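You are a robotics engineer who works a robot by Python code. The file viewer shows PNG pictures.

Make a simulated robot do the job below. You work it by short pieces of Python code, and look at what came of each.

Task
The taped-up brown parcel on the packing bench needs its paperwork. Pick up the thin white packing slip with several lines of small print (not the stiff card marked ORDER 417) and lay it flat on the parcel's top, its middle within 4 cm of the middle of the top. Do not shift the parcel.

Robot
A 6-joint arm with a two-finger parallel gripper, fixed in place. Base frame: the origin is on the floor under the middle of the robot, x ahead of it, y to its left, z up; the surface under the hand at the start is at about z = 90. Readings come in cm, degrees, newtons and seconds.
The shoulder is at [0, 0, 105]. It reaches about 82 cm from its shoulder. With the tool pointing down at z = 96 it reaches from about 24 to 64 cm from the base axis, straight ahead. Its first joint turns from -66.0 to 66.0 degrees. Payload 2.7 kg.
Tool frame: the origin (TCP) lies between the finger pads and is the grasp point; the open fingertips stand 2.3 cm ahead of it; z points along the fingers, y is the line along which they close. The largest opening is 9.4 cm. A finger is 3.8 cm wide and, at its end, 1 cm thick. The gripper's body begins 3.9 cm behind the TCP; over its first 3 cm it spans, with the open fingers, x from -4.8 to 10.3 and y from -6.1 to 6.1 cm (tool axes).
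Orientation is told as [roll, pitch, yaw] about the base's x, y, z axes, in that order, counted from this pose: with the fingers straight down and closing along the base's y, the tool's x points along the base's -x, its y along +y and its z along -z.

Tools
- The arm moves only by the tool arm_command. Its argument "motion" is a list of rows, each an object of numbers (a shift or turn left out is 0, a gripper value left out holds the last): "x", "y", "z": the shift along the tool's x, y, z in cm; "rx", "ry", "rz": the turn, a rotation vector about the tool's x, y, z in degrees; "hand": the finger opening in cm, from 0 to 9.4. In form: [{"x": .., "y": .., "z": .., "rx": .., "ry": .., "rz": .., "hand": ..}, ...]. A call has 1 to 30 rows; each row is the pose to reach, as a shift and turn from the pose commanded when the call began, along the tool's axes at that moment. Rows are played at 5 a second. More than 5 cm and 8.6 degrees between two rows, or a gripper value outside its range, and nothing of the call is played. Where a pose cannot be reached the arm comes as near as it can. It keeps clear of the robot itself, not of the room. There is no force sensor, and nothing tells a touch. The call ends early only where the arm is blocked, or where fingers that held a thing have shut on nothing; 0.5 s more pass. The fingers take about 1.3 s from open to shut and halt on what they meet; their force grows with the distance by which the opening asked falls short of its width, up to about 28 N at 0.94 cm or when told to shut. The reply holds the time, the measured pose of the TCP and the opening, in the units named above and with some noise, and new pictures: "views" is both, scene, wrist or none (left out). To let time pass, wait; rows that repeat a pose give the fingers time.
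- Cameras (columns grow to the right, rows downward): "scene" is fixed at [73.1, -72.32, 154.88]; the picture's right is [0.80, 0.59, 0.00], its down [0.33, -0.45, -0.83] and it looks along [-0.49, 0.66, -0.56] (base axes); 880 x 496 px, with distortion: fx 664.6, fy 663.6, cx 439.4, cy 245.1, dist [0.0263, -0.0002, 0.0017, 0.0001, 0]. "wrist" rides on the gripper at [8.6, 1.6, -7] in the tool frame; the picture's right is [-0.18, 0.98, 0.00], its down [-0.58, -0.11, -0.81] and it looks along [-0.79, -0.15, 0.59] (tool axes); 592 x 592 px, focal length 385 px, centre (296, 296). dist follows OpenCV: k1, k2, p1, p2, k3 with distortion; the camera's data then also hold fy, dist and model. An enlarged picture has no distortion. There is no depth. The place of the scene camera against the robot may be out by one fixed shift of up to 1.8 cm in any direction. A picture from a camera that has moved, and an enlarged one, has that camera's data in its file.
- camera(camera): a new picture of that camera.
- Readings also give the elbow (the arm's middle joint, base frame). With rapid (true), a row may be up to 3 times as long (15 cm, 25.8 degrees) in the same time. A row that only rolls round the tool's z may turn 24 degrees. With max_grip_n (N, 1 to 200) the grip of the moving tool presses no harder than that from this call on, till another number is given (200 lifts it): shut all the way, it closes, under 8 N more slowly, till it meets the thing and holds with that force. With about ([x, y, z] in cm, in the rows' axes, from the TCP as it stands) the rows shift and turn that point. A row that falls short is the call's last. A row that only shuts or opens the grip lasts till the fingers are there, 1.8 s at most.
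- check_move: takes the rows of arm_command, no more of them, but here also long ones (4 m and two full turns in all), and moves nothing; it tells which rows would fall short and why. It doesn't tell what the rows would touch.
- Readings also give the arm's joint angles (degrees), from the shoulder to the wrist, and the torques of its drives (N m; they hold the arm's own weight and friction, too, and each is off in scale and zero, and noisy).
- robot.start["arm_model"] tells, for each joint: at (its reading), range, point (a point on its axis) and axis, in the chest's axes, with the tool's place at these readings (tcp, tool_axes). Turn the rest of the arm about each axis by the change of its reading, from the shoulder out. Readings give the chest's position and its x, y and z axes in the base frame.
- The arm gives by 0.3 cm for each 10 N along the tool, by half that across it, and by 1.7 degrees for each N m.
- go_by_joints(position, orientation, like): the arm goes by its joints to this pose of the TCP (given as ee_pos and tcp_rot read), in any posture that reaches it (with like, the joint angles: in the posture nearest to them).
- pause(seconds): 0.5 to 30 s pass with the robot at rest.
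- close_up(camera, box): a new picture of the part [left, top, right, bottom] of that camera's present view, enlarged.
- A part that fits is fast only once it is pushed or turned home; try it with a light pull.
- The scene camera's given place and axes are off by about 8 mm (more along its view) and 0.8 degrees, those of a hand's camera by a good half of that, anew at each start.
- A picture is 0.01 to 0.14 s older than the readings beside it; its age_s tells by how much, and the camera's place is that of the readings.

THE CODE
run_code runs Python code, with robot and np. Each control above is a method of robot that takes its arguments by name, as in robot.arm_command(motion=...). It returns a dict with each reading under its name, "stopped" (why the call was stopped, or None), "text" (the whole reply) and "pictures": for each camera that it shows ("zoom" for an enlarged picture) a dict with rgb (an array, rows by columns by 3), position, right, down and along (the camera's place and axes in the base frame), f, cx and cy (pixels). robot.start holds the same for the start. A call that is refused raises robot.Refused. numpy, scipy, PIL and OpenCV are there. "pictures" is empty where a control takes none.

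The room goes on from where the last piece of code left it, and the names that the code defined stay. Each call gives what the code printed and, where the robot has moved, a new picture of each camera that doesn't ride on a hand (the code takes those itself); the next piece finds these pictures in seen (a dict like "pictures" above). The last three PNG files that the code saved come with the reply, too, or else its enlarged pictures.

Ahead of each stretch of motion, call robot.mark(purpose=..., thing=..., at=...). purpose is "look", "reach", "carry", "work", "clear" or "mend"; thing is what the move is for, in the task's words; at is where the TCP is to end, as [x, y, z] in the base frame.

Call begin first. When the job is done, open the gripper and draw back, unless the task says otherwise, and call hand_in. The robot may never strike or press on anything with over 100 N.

Request:
begin()

```text
The code runs in /workdir/runs/start0.
t: 0.0
ee_pos: [40.03, 3.53, 123.34]
tcp_rot: [0.0, 0.1, 0.0]
width: 9.4
joint angles: [-12.1, 9.5, 0.0, 77.6, 0.0, 92.9, 12.0]
joint torques: [-0.15, -8.99, 0.9, -5.52, -0.65, 0.1, -0.16]
elbow: [7.93, 1.64, 136.18]
chest position: [0.1, 0.01, 104.99]
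chest axes: [[1.0, 0.0, 0.0], [0.0, 1.0, 0.0], [0.0, 0.0, 1.0]]
at 0 s; pictures: scene
```

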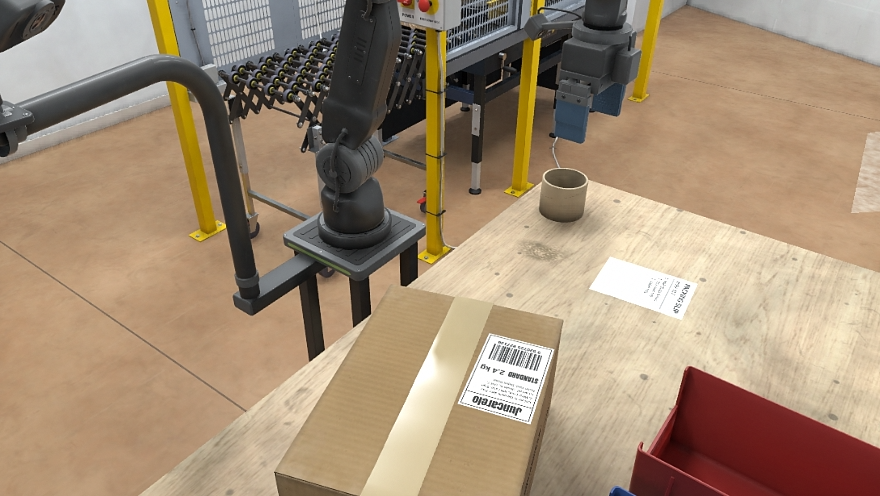

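```python
print(robot.start.keys())
print(robot.start['text'])
print(robot.start['arm_model'])
from PIL import Image
r=robot.camera(camera='wrist'); print(r['text'])
w0=r['pictures']['wrist']; Image.fromarray(w0['rgb']).save('w0.png')
print({k:v for k,v in w0.items() if k!='rgb'})
s0=robot.start['pictures']['scene']
print({k:v for k,v in s0.items() if k!='rgb'})
r=robot.close_up(camera='scene',box=[570,230,730,340]); z0=r['pictures']['zoom']; Image.fromarray(z0['rgb']).save('z0.png')
print({k:v for k,v in z0.items() if k!='rgb'})
```

```text
dict_keys(['stopped', 'text', 't', 'ee_pos', 'tcp_rot', 'width', 'joint angles', 'joint torques', 'elbow', 'chest position', 'chest axes', 'pictures', 'arm_model'])
t: 0.0
ee_pos: [40.03, 3.53, 123.34]
tcp_rot: [0.0, 0.1, 0.0]
width: 9.4
joint angles: [-12.1, 9.5, 0.0, 77.6, 0.0, 92.9, 12.0]
joint torques: [-0.15, -8.99, 0.9, -5.52, -0.65, 0.1, -0.16]
elbow: [7.93, 1.64, 136.18]
chest position: [0.1, 0.01, 104.99]
chest axes: [[1.0, 0.0, 0.0], [0.0, 1.0, 0.0], [0.0, 0.0, 1.0]]
{'at': [-12.06, 9.51, 0.0, 77.56, 0.01, 92.9, 12.05], 'range': [[-64.0, 64.0], [-84.0, 118.0], [0.0, 0.0], [2.0, 147.0], [-164.0, 164.0], [-115.0, 115.0], [-172.0, 172.0]], 'point': [[0.0, 0.0, -11.7], [0.0, 0.0, 0.0], [1.55, 0.33, 9.47], [7.89, 1.69, 31.09], [17.75, 3.79, 34.43], [40.02, 3.58, 35.55], [40.02, 3.58, 29.05]], 'axis': [[0.0, 0.0, -1.0], [-0.2089, 0.9779, 0.0], [0.0, 0.0, 0.0], [-0.2089, 0.9779, 0.0], [0.9767, 0.2086, 0.0511], [-0.2089, 0.9779, 0.0001], [0.0004, 0.0002, -1.0]], 'slides': [False, False, False, False, False, False, False], 'tcp': [40.03, 3.58, 18.35], 'tool_axes': [[-1.0, -0.0001, -0.0004], [-0.0001, 1.0, 0.0002], [0.0004, 0.0002, -1.0]]}
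taken
{'position': array([ 31.39,   5.36, 130.26]), 'right': array([0.1827, 0.9831, 0.0011]), 'down': array([ 0.5811, -0.1089,  0.8065]), 'along': array([ 0.7931, -0.1467, -0.5912]), 'f': 384.8, 'cx': 296.0, 'cy': 296.0, 'age_s': 0.039}
{'position': array([ 73.1 , -72.32, 154.88]), 'right': array([0.8047, 0.5936, 0.    ]), 'down': array([ 0.3349, -0.454 , -0.8256]), 'along': array([-0.4901,  0.6644, -0.5642]), 'f': 664.6, 'cx': 439.4, 'cy': 245.1, 'fy': 663.6, 'dist': array([ 0.0263, -0.0002,  0.0017,  0.0001,  0.    ]), 'model': 'radial', 'age_s': 0.044}
{'position': array([ 73.1 , -72.32, 154.88]), 'right': array([0.8047, 0.5936, 0.    ]), 'down': array([ 0.3349, -0.454 , -0.8256]), 'along': array([-0.4901,  0.6644, -0.5642]), 'f': 3005.6, 'cx': -508.6, 'cy': 68.8, 'age_s': 0.044}
at 0 s; pictures: w0.png, z0.png
```

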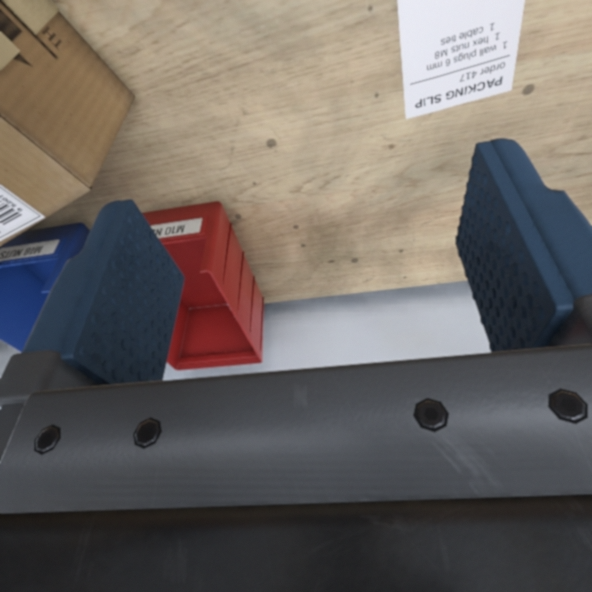

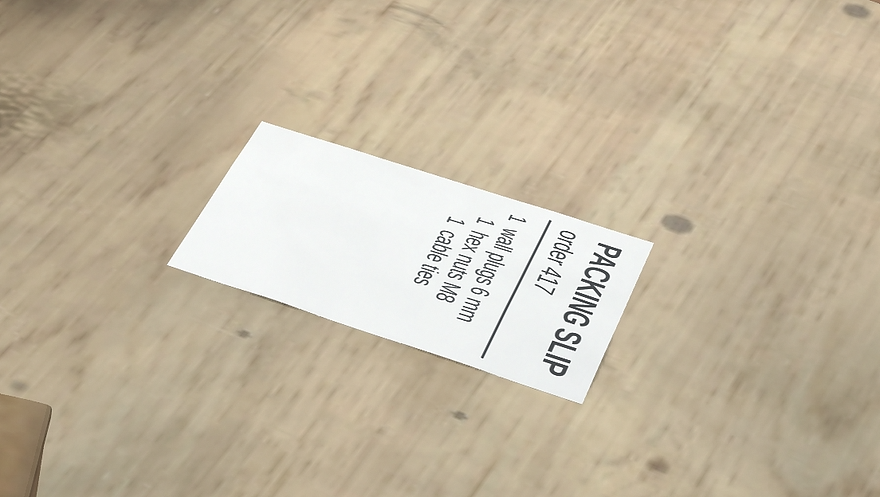

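```python
import cv2
def ray(c,u,v):
    if 'dist' in c:
        K=np.array([[c['f'],0,c['cx']],[0,c.get('fy',c['f']),c['cy']],[0,0,1]])
        x,y=cv2.undistortPoints(np.array([[[u,v]]],float),K,np.array(c['dist']))[0,0]
    else:
        x,y=(u-c['cx'])/c['f'],(v-c['cy'])/c['f']
    d=c['along']+x*c['right']+y*c['down']
    return np.array(c['position']),d/np.linalg.norm(d)
def onz(c,u,v,z):
    p,d=ray(c,u,v); return p+d*(z-p[2])/d[2]
def proj(c,P):
    d=np.array(P)-c['position']; x,y,z=d@c['right'],d@c['down'],d@c['along']
    if 'dist' in c:
        K=np.array([[c['f'],0,c['cx']],[0,c.get('fy',c['f']),c['cy']],[0,0,1]])
        return cv2.projectPoints(np.array([[x,y,z]]),np.zeros(3),np.zeros(3),K,np.array(c['dist']))[0][0,0]
    return np.array([c['cx']+c['f']*x/z,c['cy']+c['f']*y/z])
def tri(*obs):
    A=np.zeros((3,3));b=np.zeros(3);R=[]
    for c,u,v in obs:
        p,d=ray(c,u,v);M=np.eye(3)-np.outer(d,d);A+=M;b+=M@p;R.append((M,p))
    X=np.linalg.solve(A,b);return X.round(2),[round(float(np.linalg.norm(M@(X-p))),2) for M,p in R]
np.set_printoptions(precision=2,suppress=True)
C=[onz(z0,*p,90) for p in [(262,121),(654,242),(583,404),(167,265)]]
print(C,[np.linalg.norm(C[i]-C[i-1]) for i in range(4)])
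print(tri((z0,654,242),(w0,512,89)),tri((z0,583,404),(w0,406,118)),tri((z0,677,224),(w0,528,90)))
for p in [(140,494),(375,315),(540,183),(590,180),(879,272)]: print(p,onz(s0,*p,90))
print(tri((s0,562,320),(w0,89,189)))
r=robot.close_up(camera='scene',box=[250,265,660,496]); z1=r['pictures']['zoom']; Image.fromarray(z1['rgb']).save('z1.png')
r=robot.close_up(camera='scene',box=[480,0,720,160]); z2=r['pictures']['zoom']; Image.fromarray(z2['rgb']).save('z2.png')
r=robot.close_up(camera='wrist',box=[0,0,280,280]); z3=r['pictures']['zoom']; Image.fromarray(z3['rgb']).save('z3.png')
```

```text
[array([41.93, 18.37, 90.  ]), array([56.18, 19.72, 90.  ]), array([57.23,  9.67, 90.  ]), array([42.94,  8.32, 90.  ])] [np.float64(10.107014340030865), np.float64(14.317041292046952), np.float64(10.101060908602085), np.float64(14.360999047258652)]
(array([55.6 , 24.6 , 86.99]), [0.44, 0.44]) (array([56.75, 13.39, 87.34]), [0.31, 0.31]) (array([55.95, 26.27, 87.02]), [0.52, 0.52])
(140, 494) [ 19.06 -55.08  90.  ]
(375, 315) [ 20.01 -16.6   90.  ]
(540, 183) [19.84 33.83 90.  ]
(590, 180) [27.34 40.9  90.  ]
(879, 272) [78.46 40.18 90.  ]
(array([ 49.12, -15.82, 103.39]), [0.18, 0.18])
at 0 s; pictures: z1.png, z2.png, z3.png
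```

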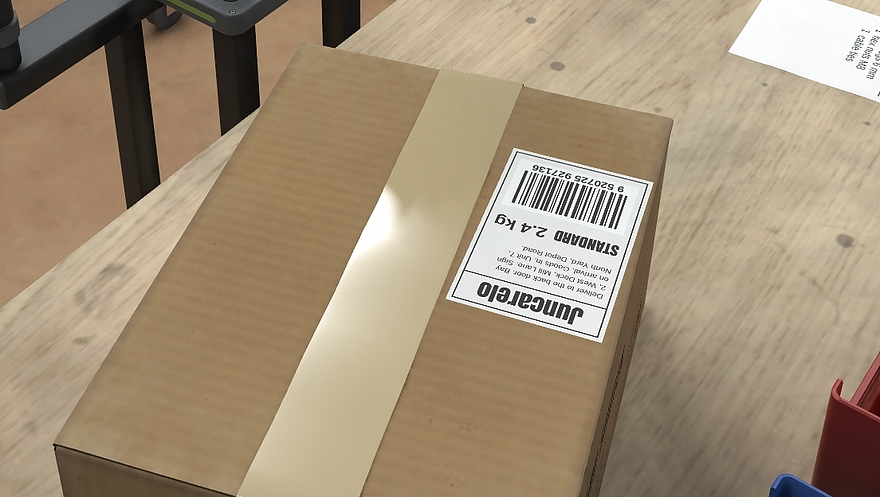

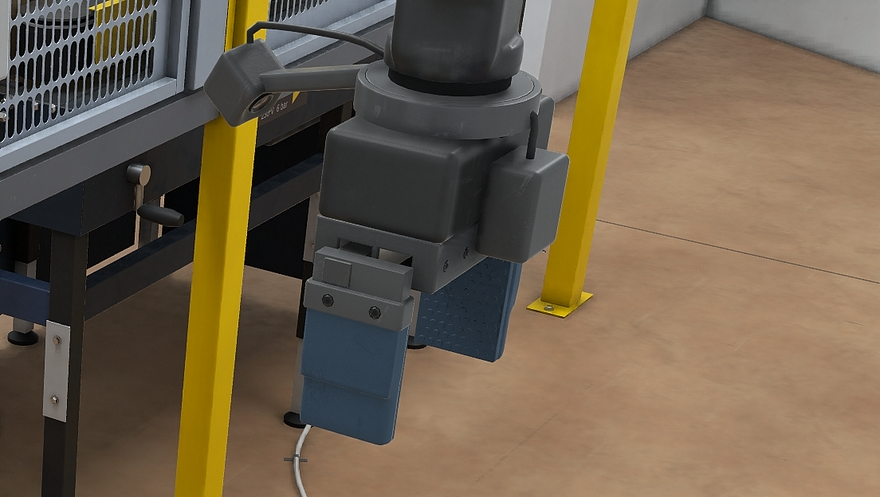

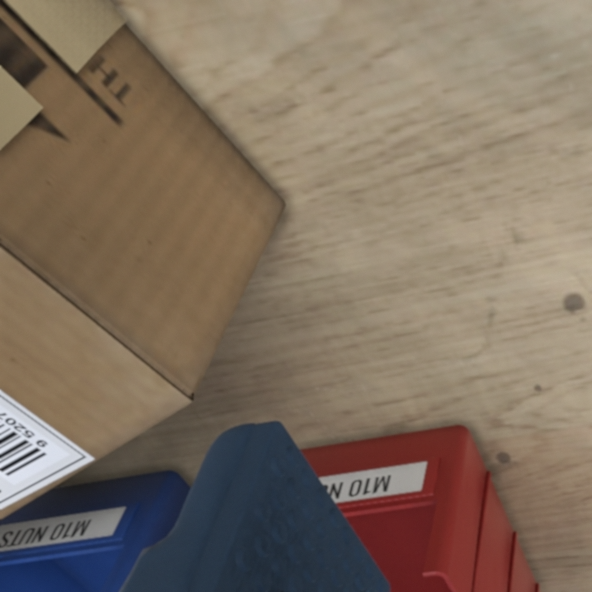

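```python
for P in [(38.13,-2.15,121.04),(41.93,-2.15,121.04),(41.93,8.25,121.04)]:
    print(P,proj(z2,P),proj(w0,P))
for P in [(38.13,-1.15,121.04),(41.93,-1.15,121.04),(38.13,8.25,121.04),(41.93,8.25,121.04)]:
    print(P,proj(w0,P))
print(z2['f'])
for z in (88,89,90,91):
    a,b=onz(w0,512,89,z),onz(w0,406,118,z);print(z,a,b,np.linalg.norm(a-b))
r=robot.close_up(camera='scene',box=[580,245,710,325]); z4=r['pictures']['zoom']; Image.fromarray(z4['rgb']).resize((1760,1084),Image.LANCZOS).save('z4.png'); print(z4['rgb'].shape)
r=robot.close_up(camera='scene',box=[260,130,460,300]); z5=r['pictures']['zoom']
im=z5['rgb'].copy()
for P in [(0,0,90),(0,0,93.3),(0,0,105)]:
    u=proj(z5,P);cv2.circle(im,(int(u[0]),int(u[1])),3,(255,0,0),-1)
Image.fromarray(im).save('z5.png')
r=robot.close_up(camera='wrist',box=[370,0,560,190]); z6=r['pictures']['zoom']; Image.fromarray(z6['rgb']).save('z6.png')
```

```text
(38.13, -2.15, 121.04) [279.91 371.97] [ 96.72 208.63]
(41.93, -2.15, 121.04) [365.68 395.47] [154.91 283.27]
(41.93, 8.25, 121.04) [477.58 313.27] [432.74 249.26]
(38.13, -1.15, 121.04) [126.42 203.97]
(41.93, -1.15, 121.04) [179.13 280.31]
(38.13, 8.25, 121.04) [446.71 153.76]
(41.93, 8.25, 121.04) [432.74 249.26]
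2066.4
88 [55.44 24.49 88.  ] [56.66 13.46 88.  ] 11.099632610604017
89 [54.87 24.04 89.  ] [56.07 13.27 89.  ] 10.836981578644622
90 [54.3  23.58 90.  ] [55.47 13.07 90.  ] 10.574330546685228
91 [53.73 23.13 91.  ] [54.87 12.88 91.  ] 10.311679514725833
(497, 880, 3)
at 0 s; pictures: z4.png, z5.png, z6.png
```

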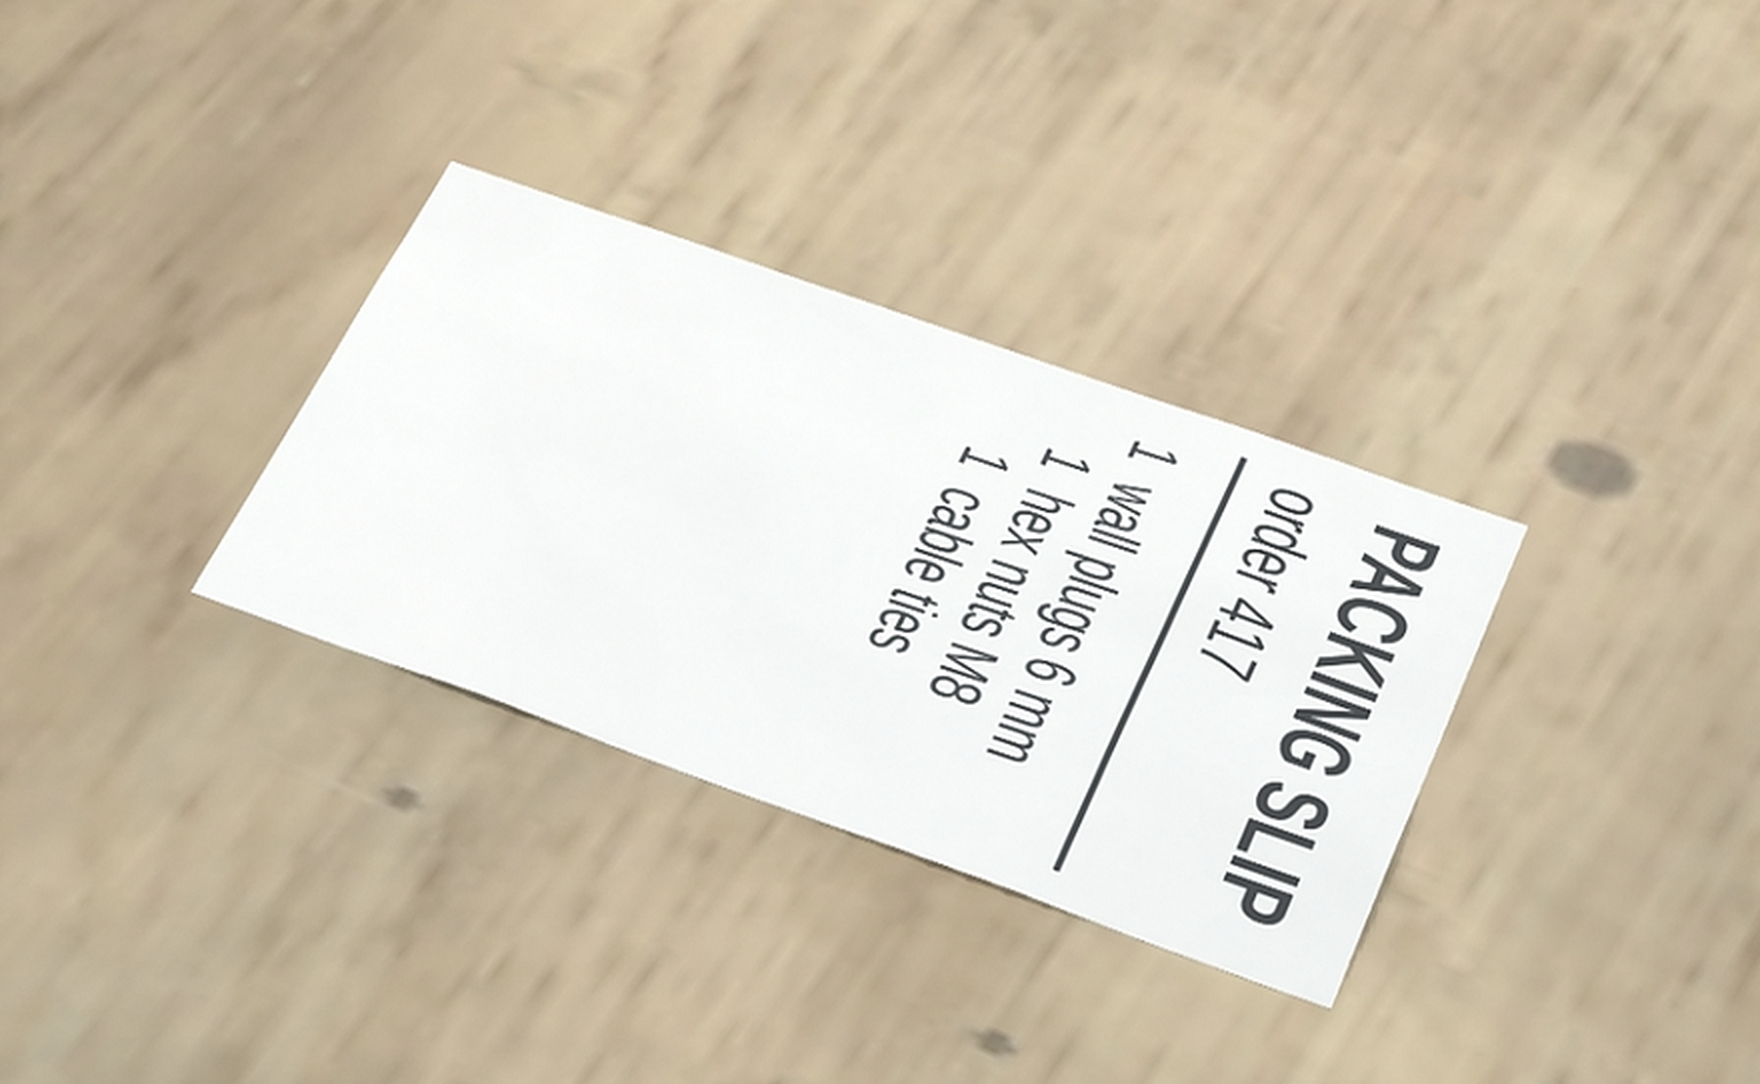

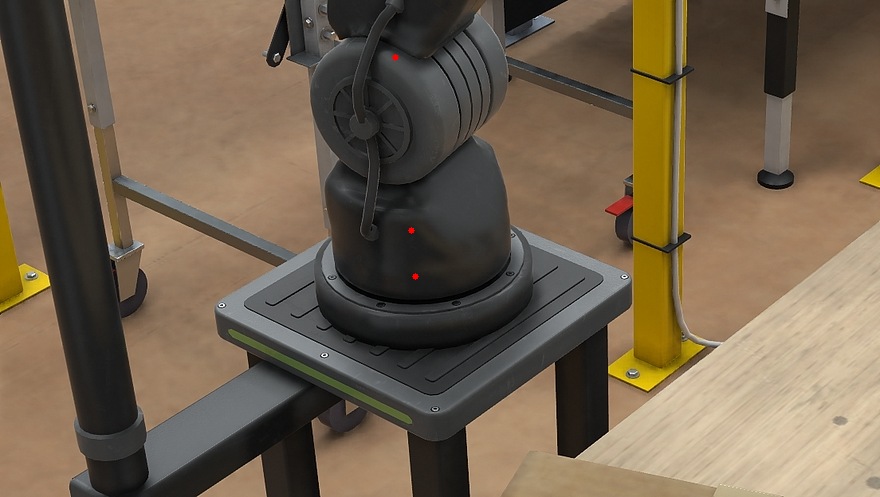

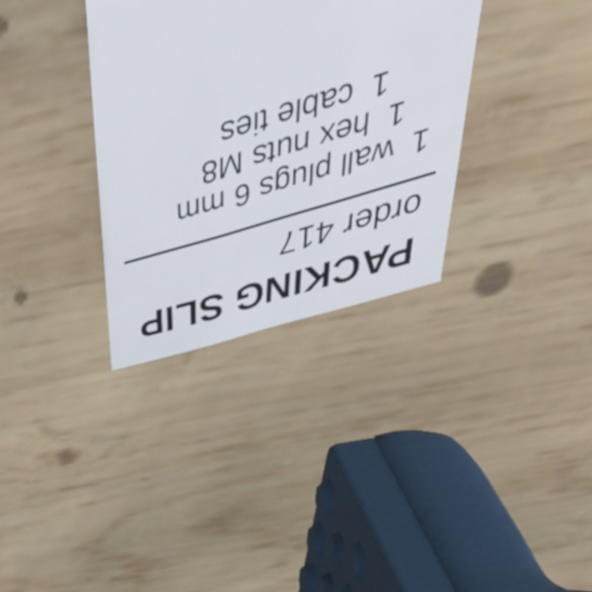

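```python
from scipy.spatial.transform import Rotation as Rot
R0=np.diag([-1.,1,-1])
def Rof(yaw,roll=0,pitch=0): return Rot.from_euler('xyz',[roll,pitch,yaw],degrees=True).as_matrix()@R0
cmd={'p':np.array([40.03,3.57,123.35]),'R':Rof(0)}
def mkrows(poses):
    rows=[]
    for p,R,h in poses:
        d=cmd['R'].T@(np.array(p)-cmd['p']); rv=Rot.from_matrix(cmd['R'].T@R).as_rotvec(degrees=True)
        row=dict(x=float(d[0]),y=float(d[1]),z=float(d[2]),rx=float(rv[0]),ry=float(rv[1]),rz=float(rv[2]))
        if h is not None: row['hand']=float(h)
        rows.append(row)
    return rows
log=[]
def play(poses,**k):
    r=robot.arm_command(motion=mkrows(poses),**k)
    cmd['p']=np.array(poses[-1][0],float);cmd['R']=poses[-1][1]
    print(r['text']);print('stopped',r['stopped'],'cmd',cmd['p']);log.append(r);return r
def ease(t): return t*t*(3-2*t)
p0=cmd['p'].copy(); p3=np.array([47.7,17.4,98.]); p1=p0+np.array([3,5.5,-6]); p2=p3+np.array([0,0,9])
def bez(a,b,c,d,s): return (1-s)**3*a+3*s*(1-s)**2*b+3*s*s*(1-s)*c+s**3*d
N=16
poses=[(bez(p0,p1,p2,p3,ease(i/N)),Rof(-84*ease(i/N)),7.0) for i in range(1,N+1)]
c=robot.check_move(motion=mkrows(poses));print(c['text'])
```

```text
every row is in reach
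at 0 s; pictures: scene
```

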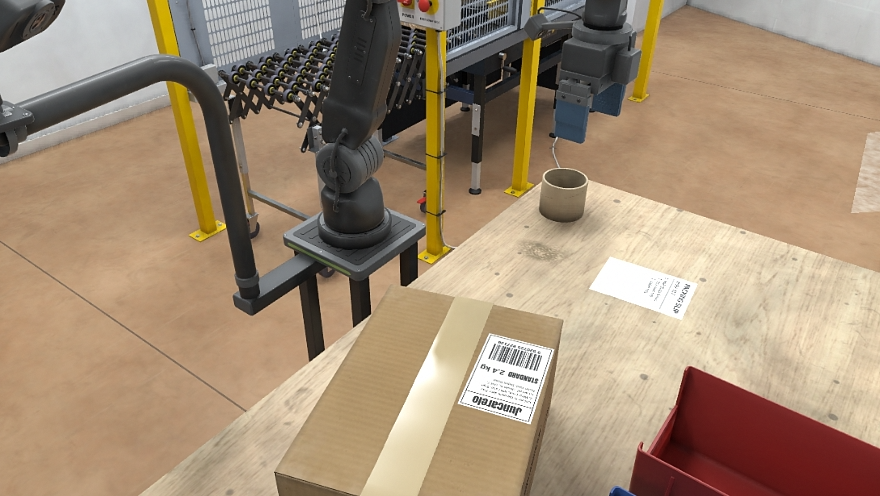

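```python
robot.mark(purpose='reach',thing='packing slip',at=[47.7,17.4,92.3])
r1=play(poses,views='both')
w1=robot.camera(camera='wrist')['pictures']['wrist'];Image.fromarray(w1['rgb']).resize((1184,1184),Image.LANCZOS).save('w1.png')
print({k:v for k,v in w1.items() if k!='rgb'})
z7=robot.close_up(camera='scene',box=[540,190,780,330])['pictures']['zoom']; Image.fromarray(z7['rgb']).save('z7.png')
```

```text
t: 3.6
ee_pos: [47.69, 17.49, 98.08]
tcp_rot: [0.1, -0.2, -83.9]
width: 6.99
joint angles: [-25.7, 37.1, 0.0, 83.0, -0.2, 59.9, 109.7]
joint torques: [-0.38, -13.13, 1.07, -5.13, -0.56, -0.02, -0.2]
elbow: [19.55, 9.37, 128.66]
joints allow a turn about the tool's z of: [60.0, -280.0]
chest position: [0.1, 0.01, 104.99]
chest axes: [[1.0, 0.0, 0.0], [0.0, 1.0, 0.0], [0.0, 0.0, 1.0]]
stopped None cmd [47.7 17.4 98. ]
{'position': array([ 48.39,  26.29, 104.86]), 'right': array([ 1.  , -0.08, -0.  ]), 'down': array([-0.05, -0.59,  0.81]), 'along': array([-0.06, -0.81, -0.59]), 'f': 384.8, 'cx': 296.0, 'cy': 296.0, 'age_s': 0.052}
at 4 s; pictures: scene, w1.png, z7.png
```

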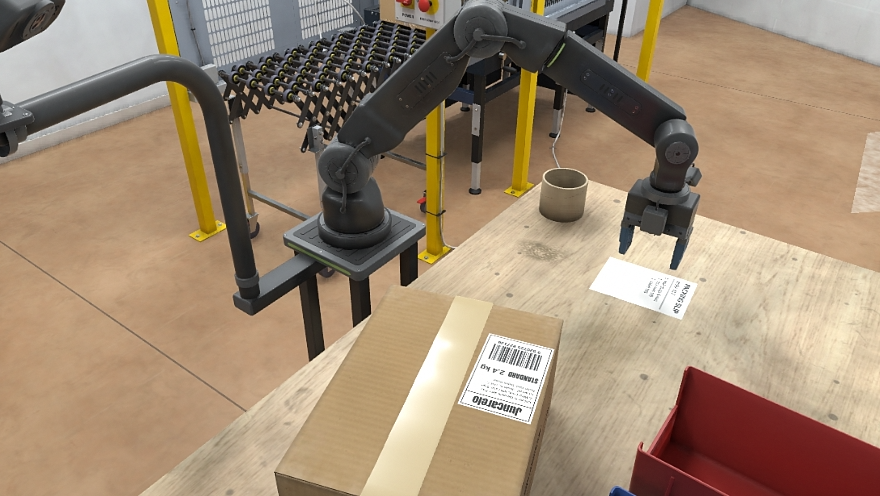

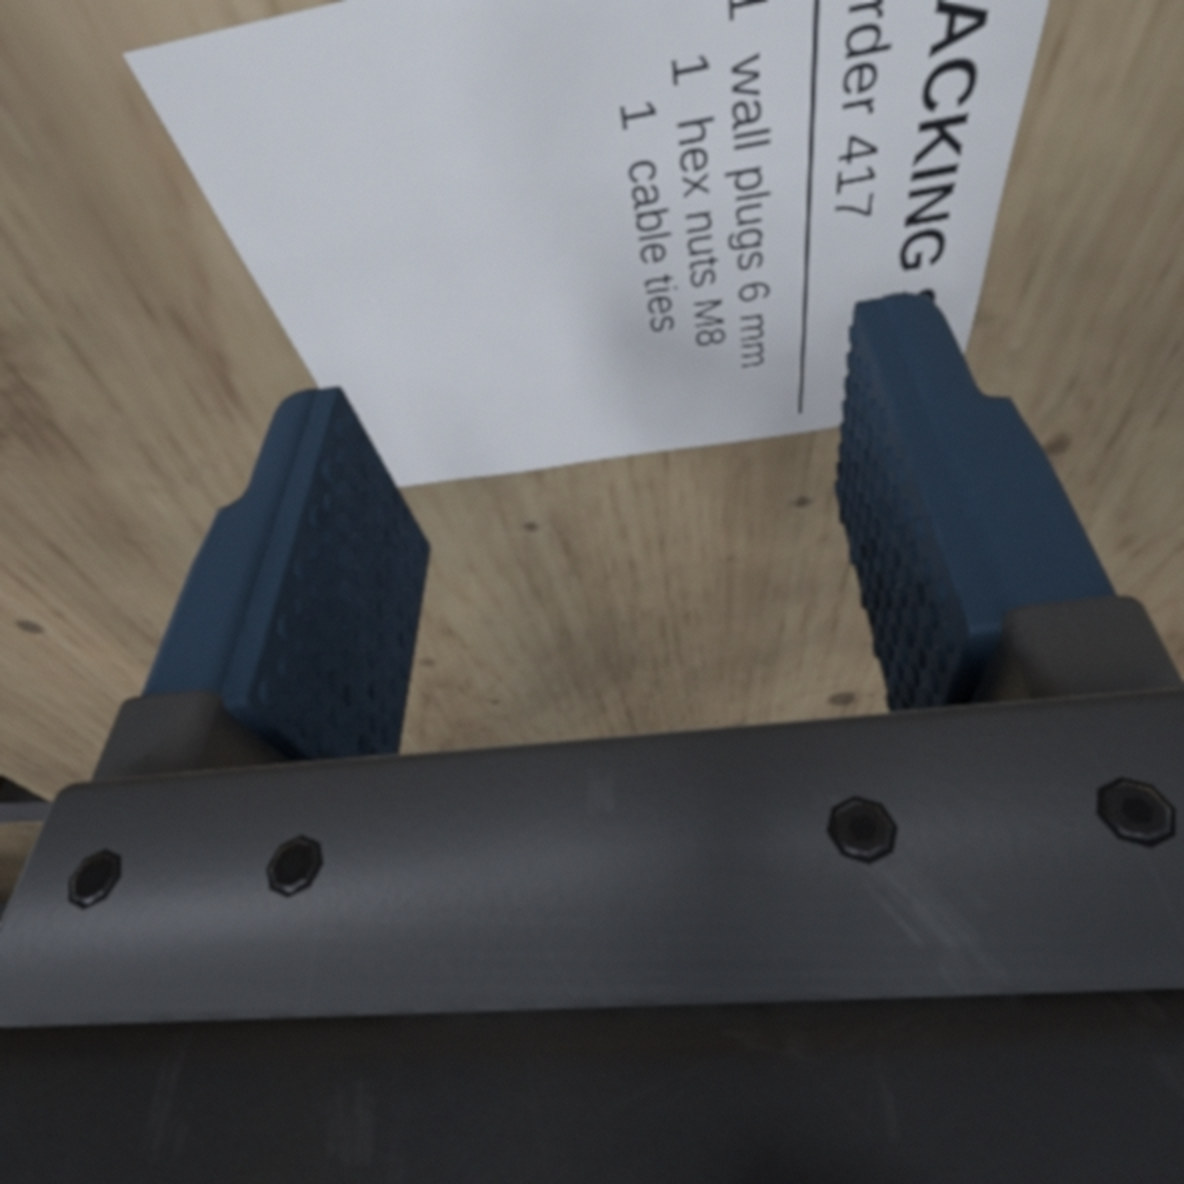

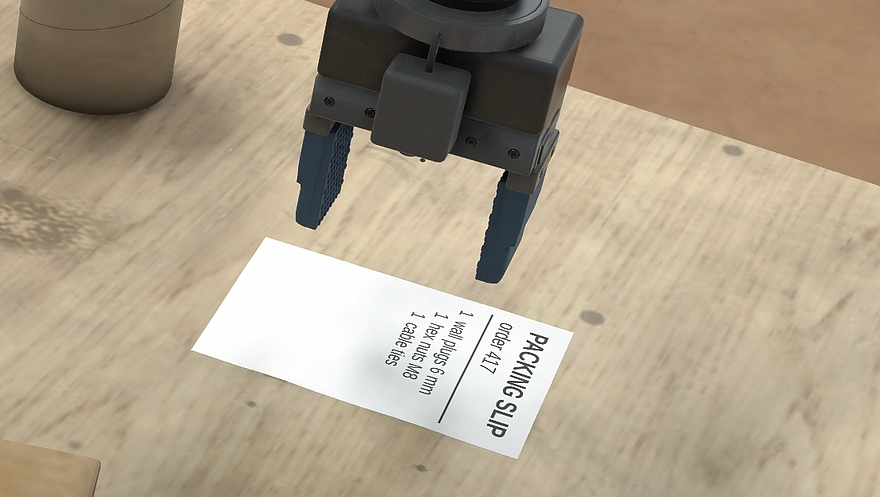

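```python
from scipy.optimize import least_squares
T0=(np.array([40.03,3.56,123.34]),Rof(0)); T1=(np.array([47.69,17.46,98.06]),Rof(-83.9,0.1,-0.15))
pts={'A':[(z0,'s',550,221),(z6,'w',436,172)],
'B':[(z0,'s',483,357),(z6,'w',125,263),(w1,'w',400,206)],
'K1':[(z0,'s',459,415),(z6,'w',21,297),(w1,'w',400.5,250.5)],
'K2':[(z0,'s',243,334),(w0,'w',370,8),(w1,'w',265.5,263)],
'K3':[(z0,'s',657,465),(z6,'w',67,457),(w1,'w',528.5,221.5)],
'K4':[(z0,'s',677,224),(z6,'w',493,279)],
'c0':[(z0,'s',262,121),(w1,'w',62,26.5)],
'c1':[(z0,'s',654,242),(z6,'w',441,281)],
'c2':[(z0,'s',583,404),(z6,'w',112,370)],
'c3':[(z0,'s',167,265)],
'K5':[(z1,'s',845,241),(z3,'w',573,302),(w1,'w',421,349.5)],
'one':[(z0,'s',455,220),(z6,'w',381,84),(w1,'w',319,57.5)],
'Pc':[(z1,'s',673,119),(z3,'w',192,400)],
'Pl':[(z1,'s',654,181),(z3,'w',94,459)]}
fing=[(w0,'w',T0,9.4,1,-1,131,200),(w0,'w',T0,9.4,-1,-1,184,277),(w0,'w',T0,9.4,1,1,476,143),(w0,'w',T0,9.4,-1,1,457,241),
(w1,'w',T1,7,1,-1,169.5,193.5),(w1,'w',T1,7,-1,-1,215.5,273.5),(w1,'w',T1,7,1,1,428,151),(w1,'w',T1,7,-1,1,418,245),
(z2,'s',T0,9.4,-1,1,495,362),(z7,'s',T1,7,-1,-1,315,230),(z7,'s',T1,7,-1,1,475,278)]
def corr(c,e):
    M=np.array([c['right'],c['down'],c['along']]).T
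    M2=M@Rot.from_rotvec(e[3:6],degrees=True).as_matrix()
    d=dict(c);d['position']=c['position']+M@e[:3];d['right'],d['down'],d['along']=M2.T;return d
names=list(pts)
def res(x):
    E={'s':x[:6],'w':x[6:12]};zt,zp,e,hw=x[12:16];out=[]
    for i,n in enumerate(names):
        P=[x[16+2*i],x[17+2*i],zp if n[0]=='P' else zt+(0 if n[0]=='K' else .05)]
        for c,k,u,v in pts[n]:
            out+=list((proj(corr(c,E[k]),P)-[u,v])/c['f']/(0.0007 if k=='s' else 0.003))
    for c,k,T,w,sx,sy,u,v in fing:
        P=T[0]+T[1]@np.array([sx*hw,sy*(w/2+e),2.3])
        out+=list((proj(corr(c,E[k]),P)-[u,v])/c['f']/(0.0012 if k=='s' else 0.006))
    out+=list(x[:3]/1.3)+list(x[3:6]/.7)+list(x[6:9]/.45)+list(x[9:12]/.45)+[e/.2,(hw-1.85)/.1]
    return np.array(out)
x0=np.r_[np.zeros(12),90,105,0,1.9,np.concatenate([onz(pts[n][0][0],*pts[n][0][2:],103 if n[0]=='P' else 88)[:2] for n in names])]
s=least_squares(res,x0);X=s.x;sd=np.sqrt(np.diag(np.linalg.inv(s.jac.T@s.jac)))
print(X[:16],sd[:16],s.cost,np.abs(s.fun).max())
Q={n:X[16+2*i:18+2*i] for i,n in enumerate(names)};print(Q)
cs=np.array([Q['c%d'%i] for i in range(4)]);print(cs.mean(0),[np.linalg.norm(cs[i]-cs[i-1]) for i in range(4)],np.degrees(np.arctan2(*(cs[1]+cs[2]-cs[0]-cs[3])[::-1])))
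ES,EW=X[:6],X[6:12]
pc=[onz(corr(z1,ES),*p,X[13]) for p in [(303,43),(673,119),(53,444)]];print(pc,np.linalg.norm(pc[1]-pc[0]),np.linalg.norm(pc[2]-pc[0]),(pc[1]+pc[2])/2,np.degrees(np.arctan2(*(pc[2]-pc[0])[1::-1])),np.degrees(np.arctan2(*(pc[1]-pc[0])[1::-1])))
```

```text
[ -1.12  -1.6   -0.37   0.18   0.25  -0.41  -0.3    0.18   0.46   0.21
  -0.2    0.22  89.99 104.96   0.13   1.83] [0.36 0.43 0.49 0.23 0.22 0.22 0.05 0.04 0.11 0.14 0.2  0.18 0.08 0.11
 0.04 0.03] 21.5724403506946 1.9787081227399712
{'A': array([51.15, 22.03]), 'B': array([52.1 , 12.86]), 'K1': array([52.58,  9.54]), 'K2': array([44.89,  9.14]), 'K3': array([58.82, 11.14]), 'K4': array([54.95, 24.72]), 'c0': array([39.95, 21.5 ]), 'c1': array([54.65, 23.04]), 'c2': array([55.75, 12.58]), 'c3': array([41.05, 11.06]), 'K5': array([55.81, -2.43]), 'one': array([48.37, 19.86]), 'Pc': array([ 48.18, -14.97]), 'Pl': array([ 49.78, -20.19])}
[47.85 17.05] [np.float64(10.497858110722808), np.float64(14.7797299694988), np.float64(10.510640863668597), np.float64(14.778572271675252)] 5.935441532864838
[array([ 27.56, -22.08, 104.96]), array([ 48.22, -15.08, 104.96]), array([ 37.03, -49.99, 104.96])] 21.807230894774154 29.465103523882654 [ 42.62 -32.53 104.96] -71.26738294830177 18.73531970331429
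at 4 s; pictures: none, as the robot has not moved
```

```python
def line(p,N,h=None,R=None):
    a=cmd['p'].copy();R=cmd['R'] if R is None else R
    return [(a+(np.array(p)-a)*ease(i/N),R,h) for i in range(1,N+1)]
def look(box=[580,235,720,325]):
    w=robot.camera(camera='wrist')['pictures']['wrist'];Image.fromarray(w['rgb']).resize((888,888),Image.LANCZOS).save('w.png')
    z=robot.close_up(camera='scene',box=box)['pictures']['zoom'];Image.fromarray(z['rgb']).save('z.png');return w,z
robot.mark(purpose='reach',thing='packing slip',at=[47.85,17.05,92.15])
R=Rof(-84)
ps=[([47.73,17.33,97.2],R,7.0),([47.79,17.18,95.7],R,7.0),([47.84,17.07,94.2],R,7.0),([47.85,17.03,93.1],R,7.0),([47.85,17.03,92.55],R,7.0),([47.85,17.03,92.3],R,7.0),([47.85,17.03,92.15],R,7.0)]
r2=play(ps)
w2,z8=look()
print(robot.camera(camera='wrist').keys())
```

```text
t: 5.2
ee_pos: [48.03, 17.07, 92.43]
tcp_rot: [0.0, -0.1, -83.7]
width: 6.99
joint angles: [-25.2, 42.1, 0.0, 85.4, -0.2, 52.5, 109.0]
joint torques: [0.42, -10.4, 1.01, -4.17, -0.31, -0.15, -0.16]
elbow: [21.32, 10.02, 126.96]
joints allow a turn about the tool's z of: [60.0, -280.0]
chest position: [0.09, 0.01, 104.99]
chest axes: [[1.0, 0.0, 0.0001], [0.0, 1.0, 0.0], [-0.0001, 0.0, 1.0]]
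stopped None cmd [47.85 17.03 92.15]
dict_keys(['stopped', 'text', 'taken', 'pictures'])
at 5 s; pictures: scene, w.png, z.png
```

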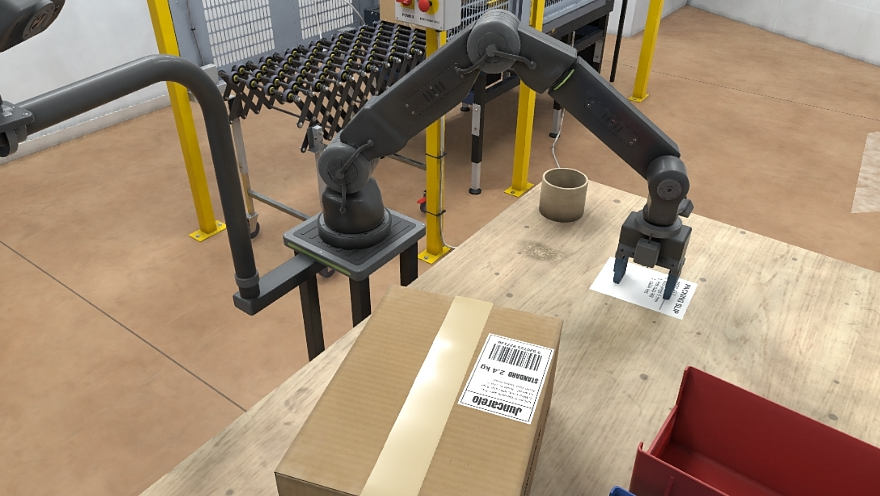

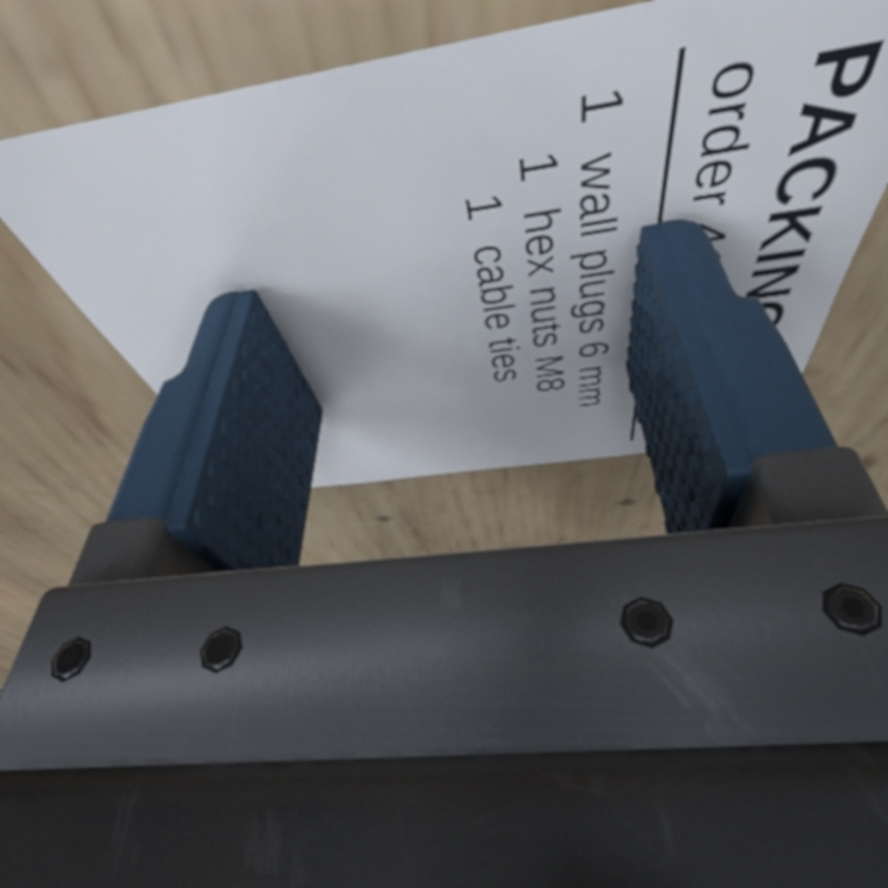

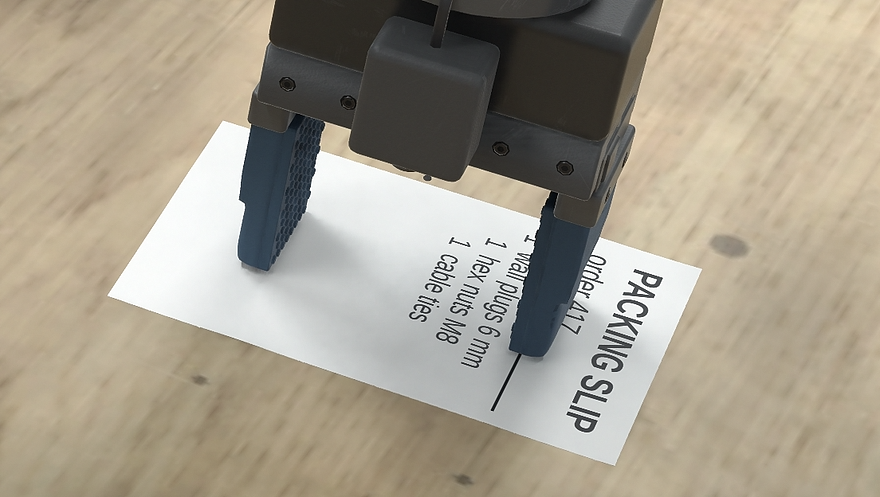

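```python
robot.mark(purpose='work',thing='packing slip',at=[47.85,17.05,92.15])
p=cmd['p'].copy()
r3=play([(p,R,2.0)])
w3,z9=look()
```

```text
t: 7.1
ee_pos: [48.06, 17.02, 92.43]
tcp_rot: [0.1, 0.0, -83.7]
width: 1.83
joint angles: [-25.1, 42.1, 0.0, 85.4, 0.0, 52.4, 108.9]
joint torques: [0.19, -10.86, 1.06, -3.65, -0.36, -0.27, -0.17]
elbow: [21.41, 10.0, 126.91]
joints allow a turn about the tool's z of: [60.0, -280.0]
chest position: [0.09, 0.01, 104.99]
chest axes: [[1.0, 0.0, 0.0001], [0.0, 1.0, 0.0], [-0.0001, 0.0, 1.0]]
stopped None cmd [47.85 17.03 92.15]
at 7 s; pictures: scene, w.png, z.png
```

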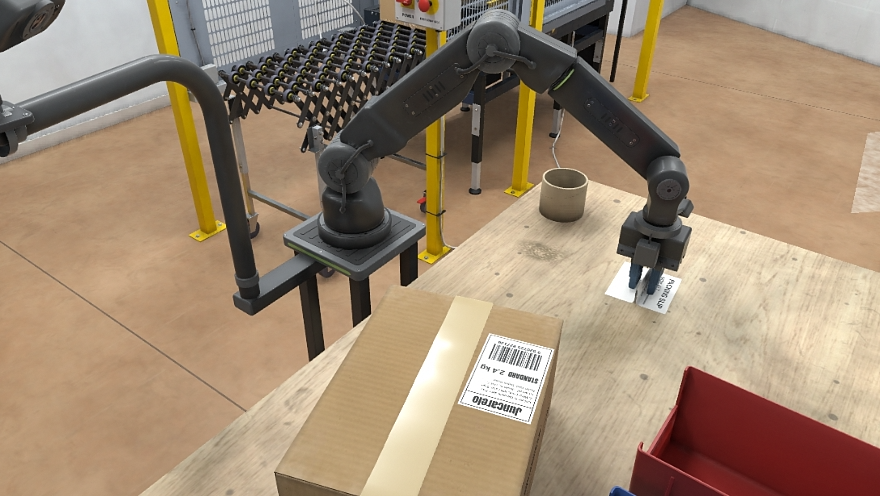

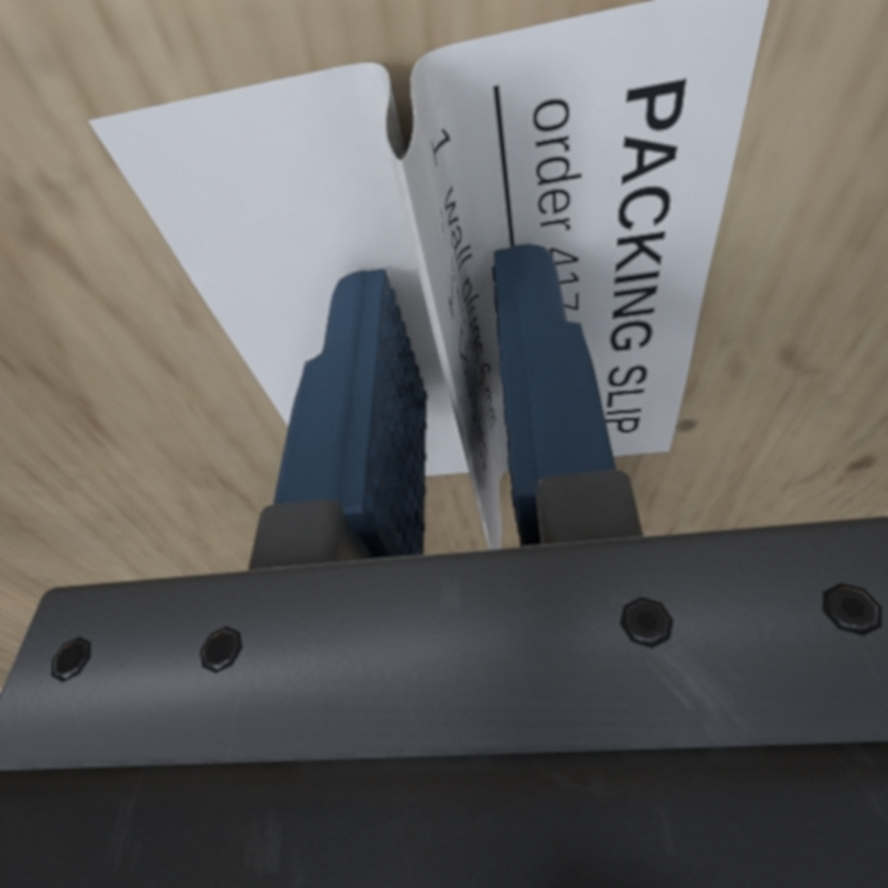

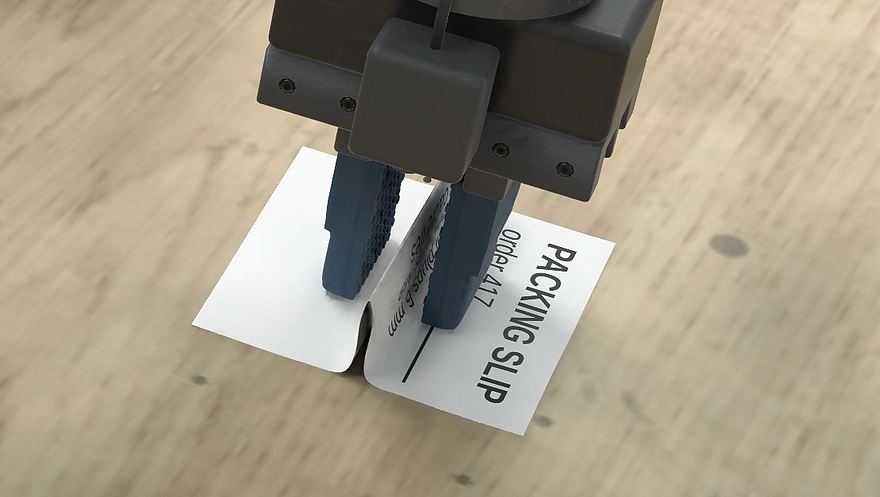

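```python
r4=play([(p,R,0.0)],max_grip_n=6)
w4,z10=look()
```

```text
t: 8.3
ee_pos: [47.99, 17.08, 92.45]
tcp_rot: [0.4, 0.0, -83.8]
width: 0.17
joint angles: [-25.1, 42.0, 0.0, 85.6, -0.1, 52.1, 109.0]
joint torques: [0.02, -10.98, 0.74, -3.19, -0.29, -0.11, -0.15]
elbow: [21.41, 10.0, 126.91]
joints allow a turn about the tool's z of: [60.0, -280.0]
chest position: [0.09, 0.01, 104.99]
chest axes: [[1.0, 0.0, 0.0001], [0.0, 1.0, 0.0], [-0.0001, 0.0, 1.0]]
stopped None cmd [47.85 17.03 92.15]
at 8 s; pictures: scene, w.png, z.png
```

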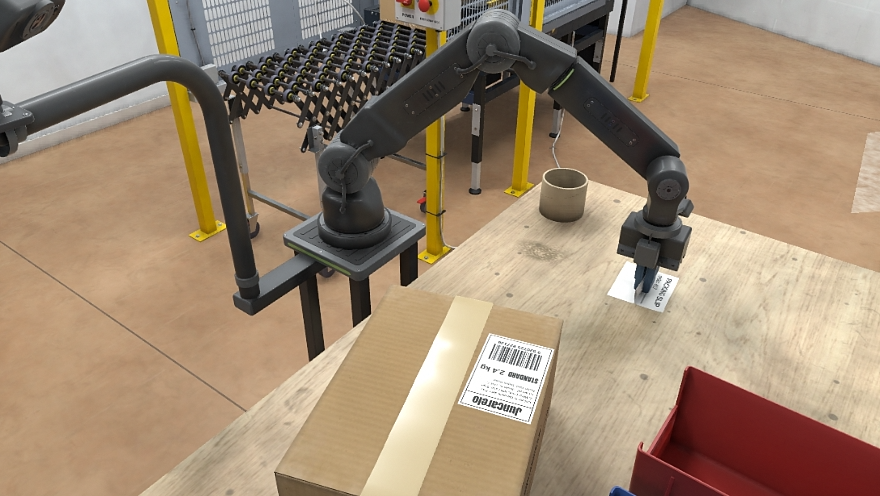

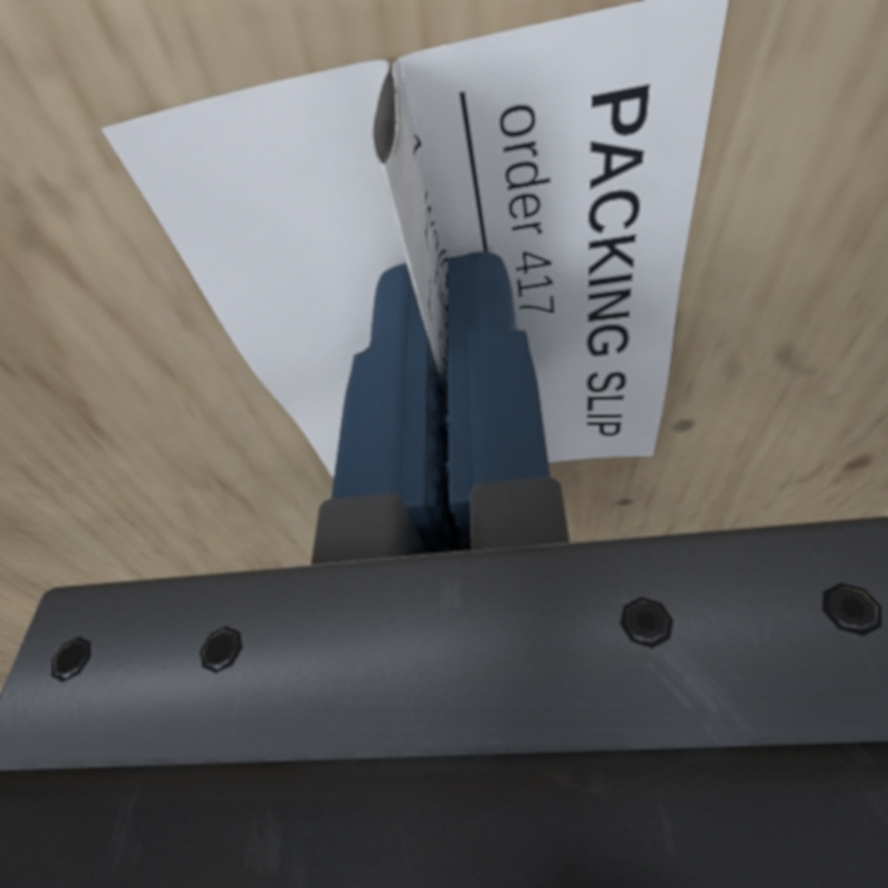

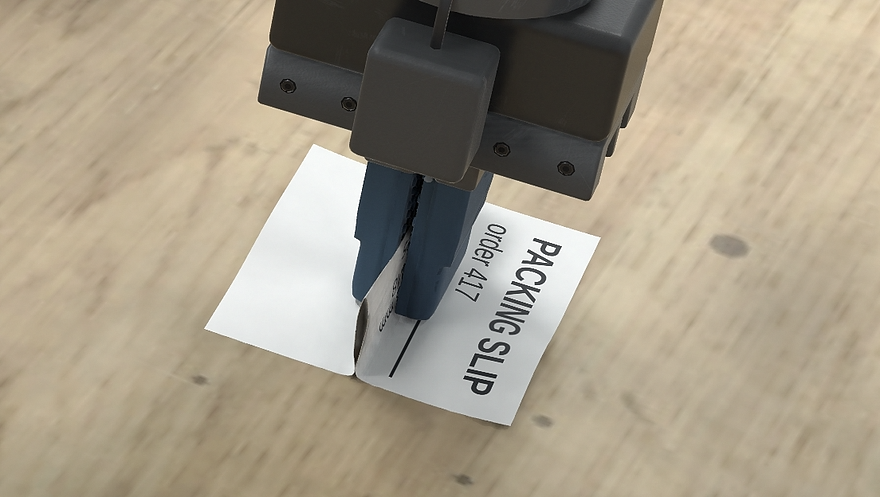

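```python
robot.mark(purpose='carry',thing='packing slip',at=[42.6,-32.5,107.4])
a=cmd['p'].copy();d=np.array([48.1,15.5,103.])
ps=[(bez(a,a+[0,0,4],d+[-.2,1.2,-3.5],d,ease(i/7)),R,None) for i in range(1,8)]
r5=play(ps)
w5,z11=look([560,180,760,320])
```

```text
t: 10.2
ee_pos: [48.11, 15.57, 102.96]
tcp_rot: [0.2, 0.0, -83.8]
width: 0.17
joint angles: [-23.3, 33.0, 0.0, 80.4, 0.0, 66.3, 107.1]
joint torques: [-0.14, -12.99, 0.83, -5.98, -0.66, 0.13, -0.17]
elbow: [18.0, 8.0, 130.23]
joints allow a turn about the tool's z of: [60.0, -280.0]
chest position: [0.1, 0.01, 104.99]
chest axes: [[1.0, 0.0, 0.0], [0.0, 1.0, 0.0], [0.0, 0.0, 1.0]]
stopped None cmd [ 48.1  15.5 103. ]
at 10 s; pictures: scene, w.png, z.png
```

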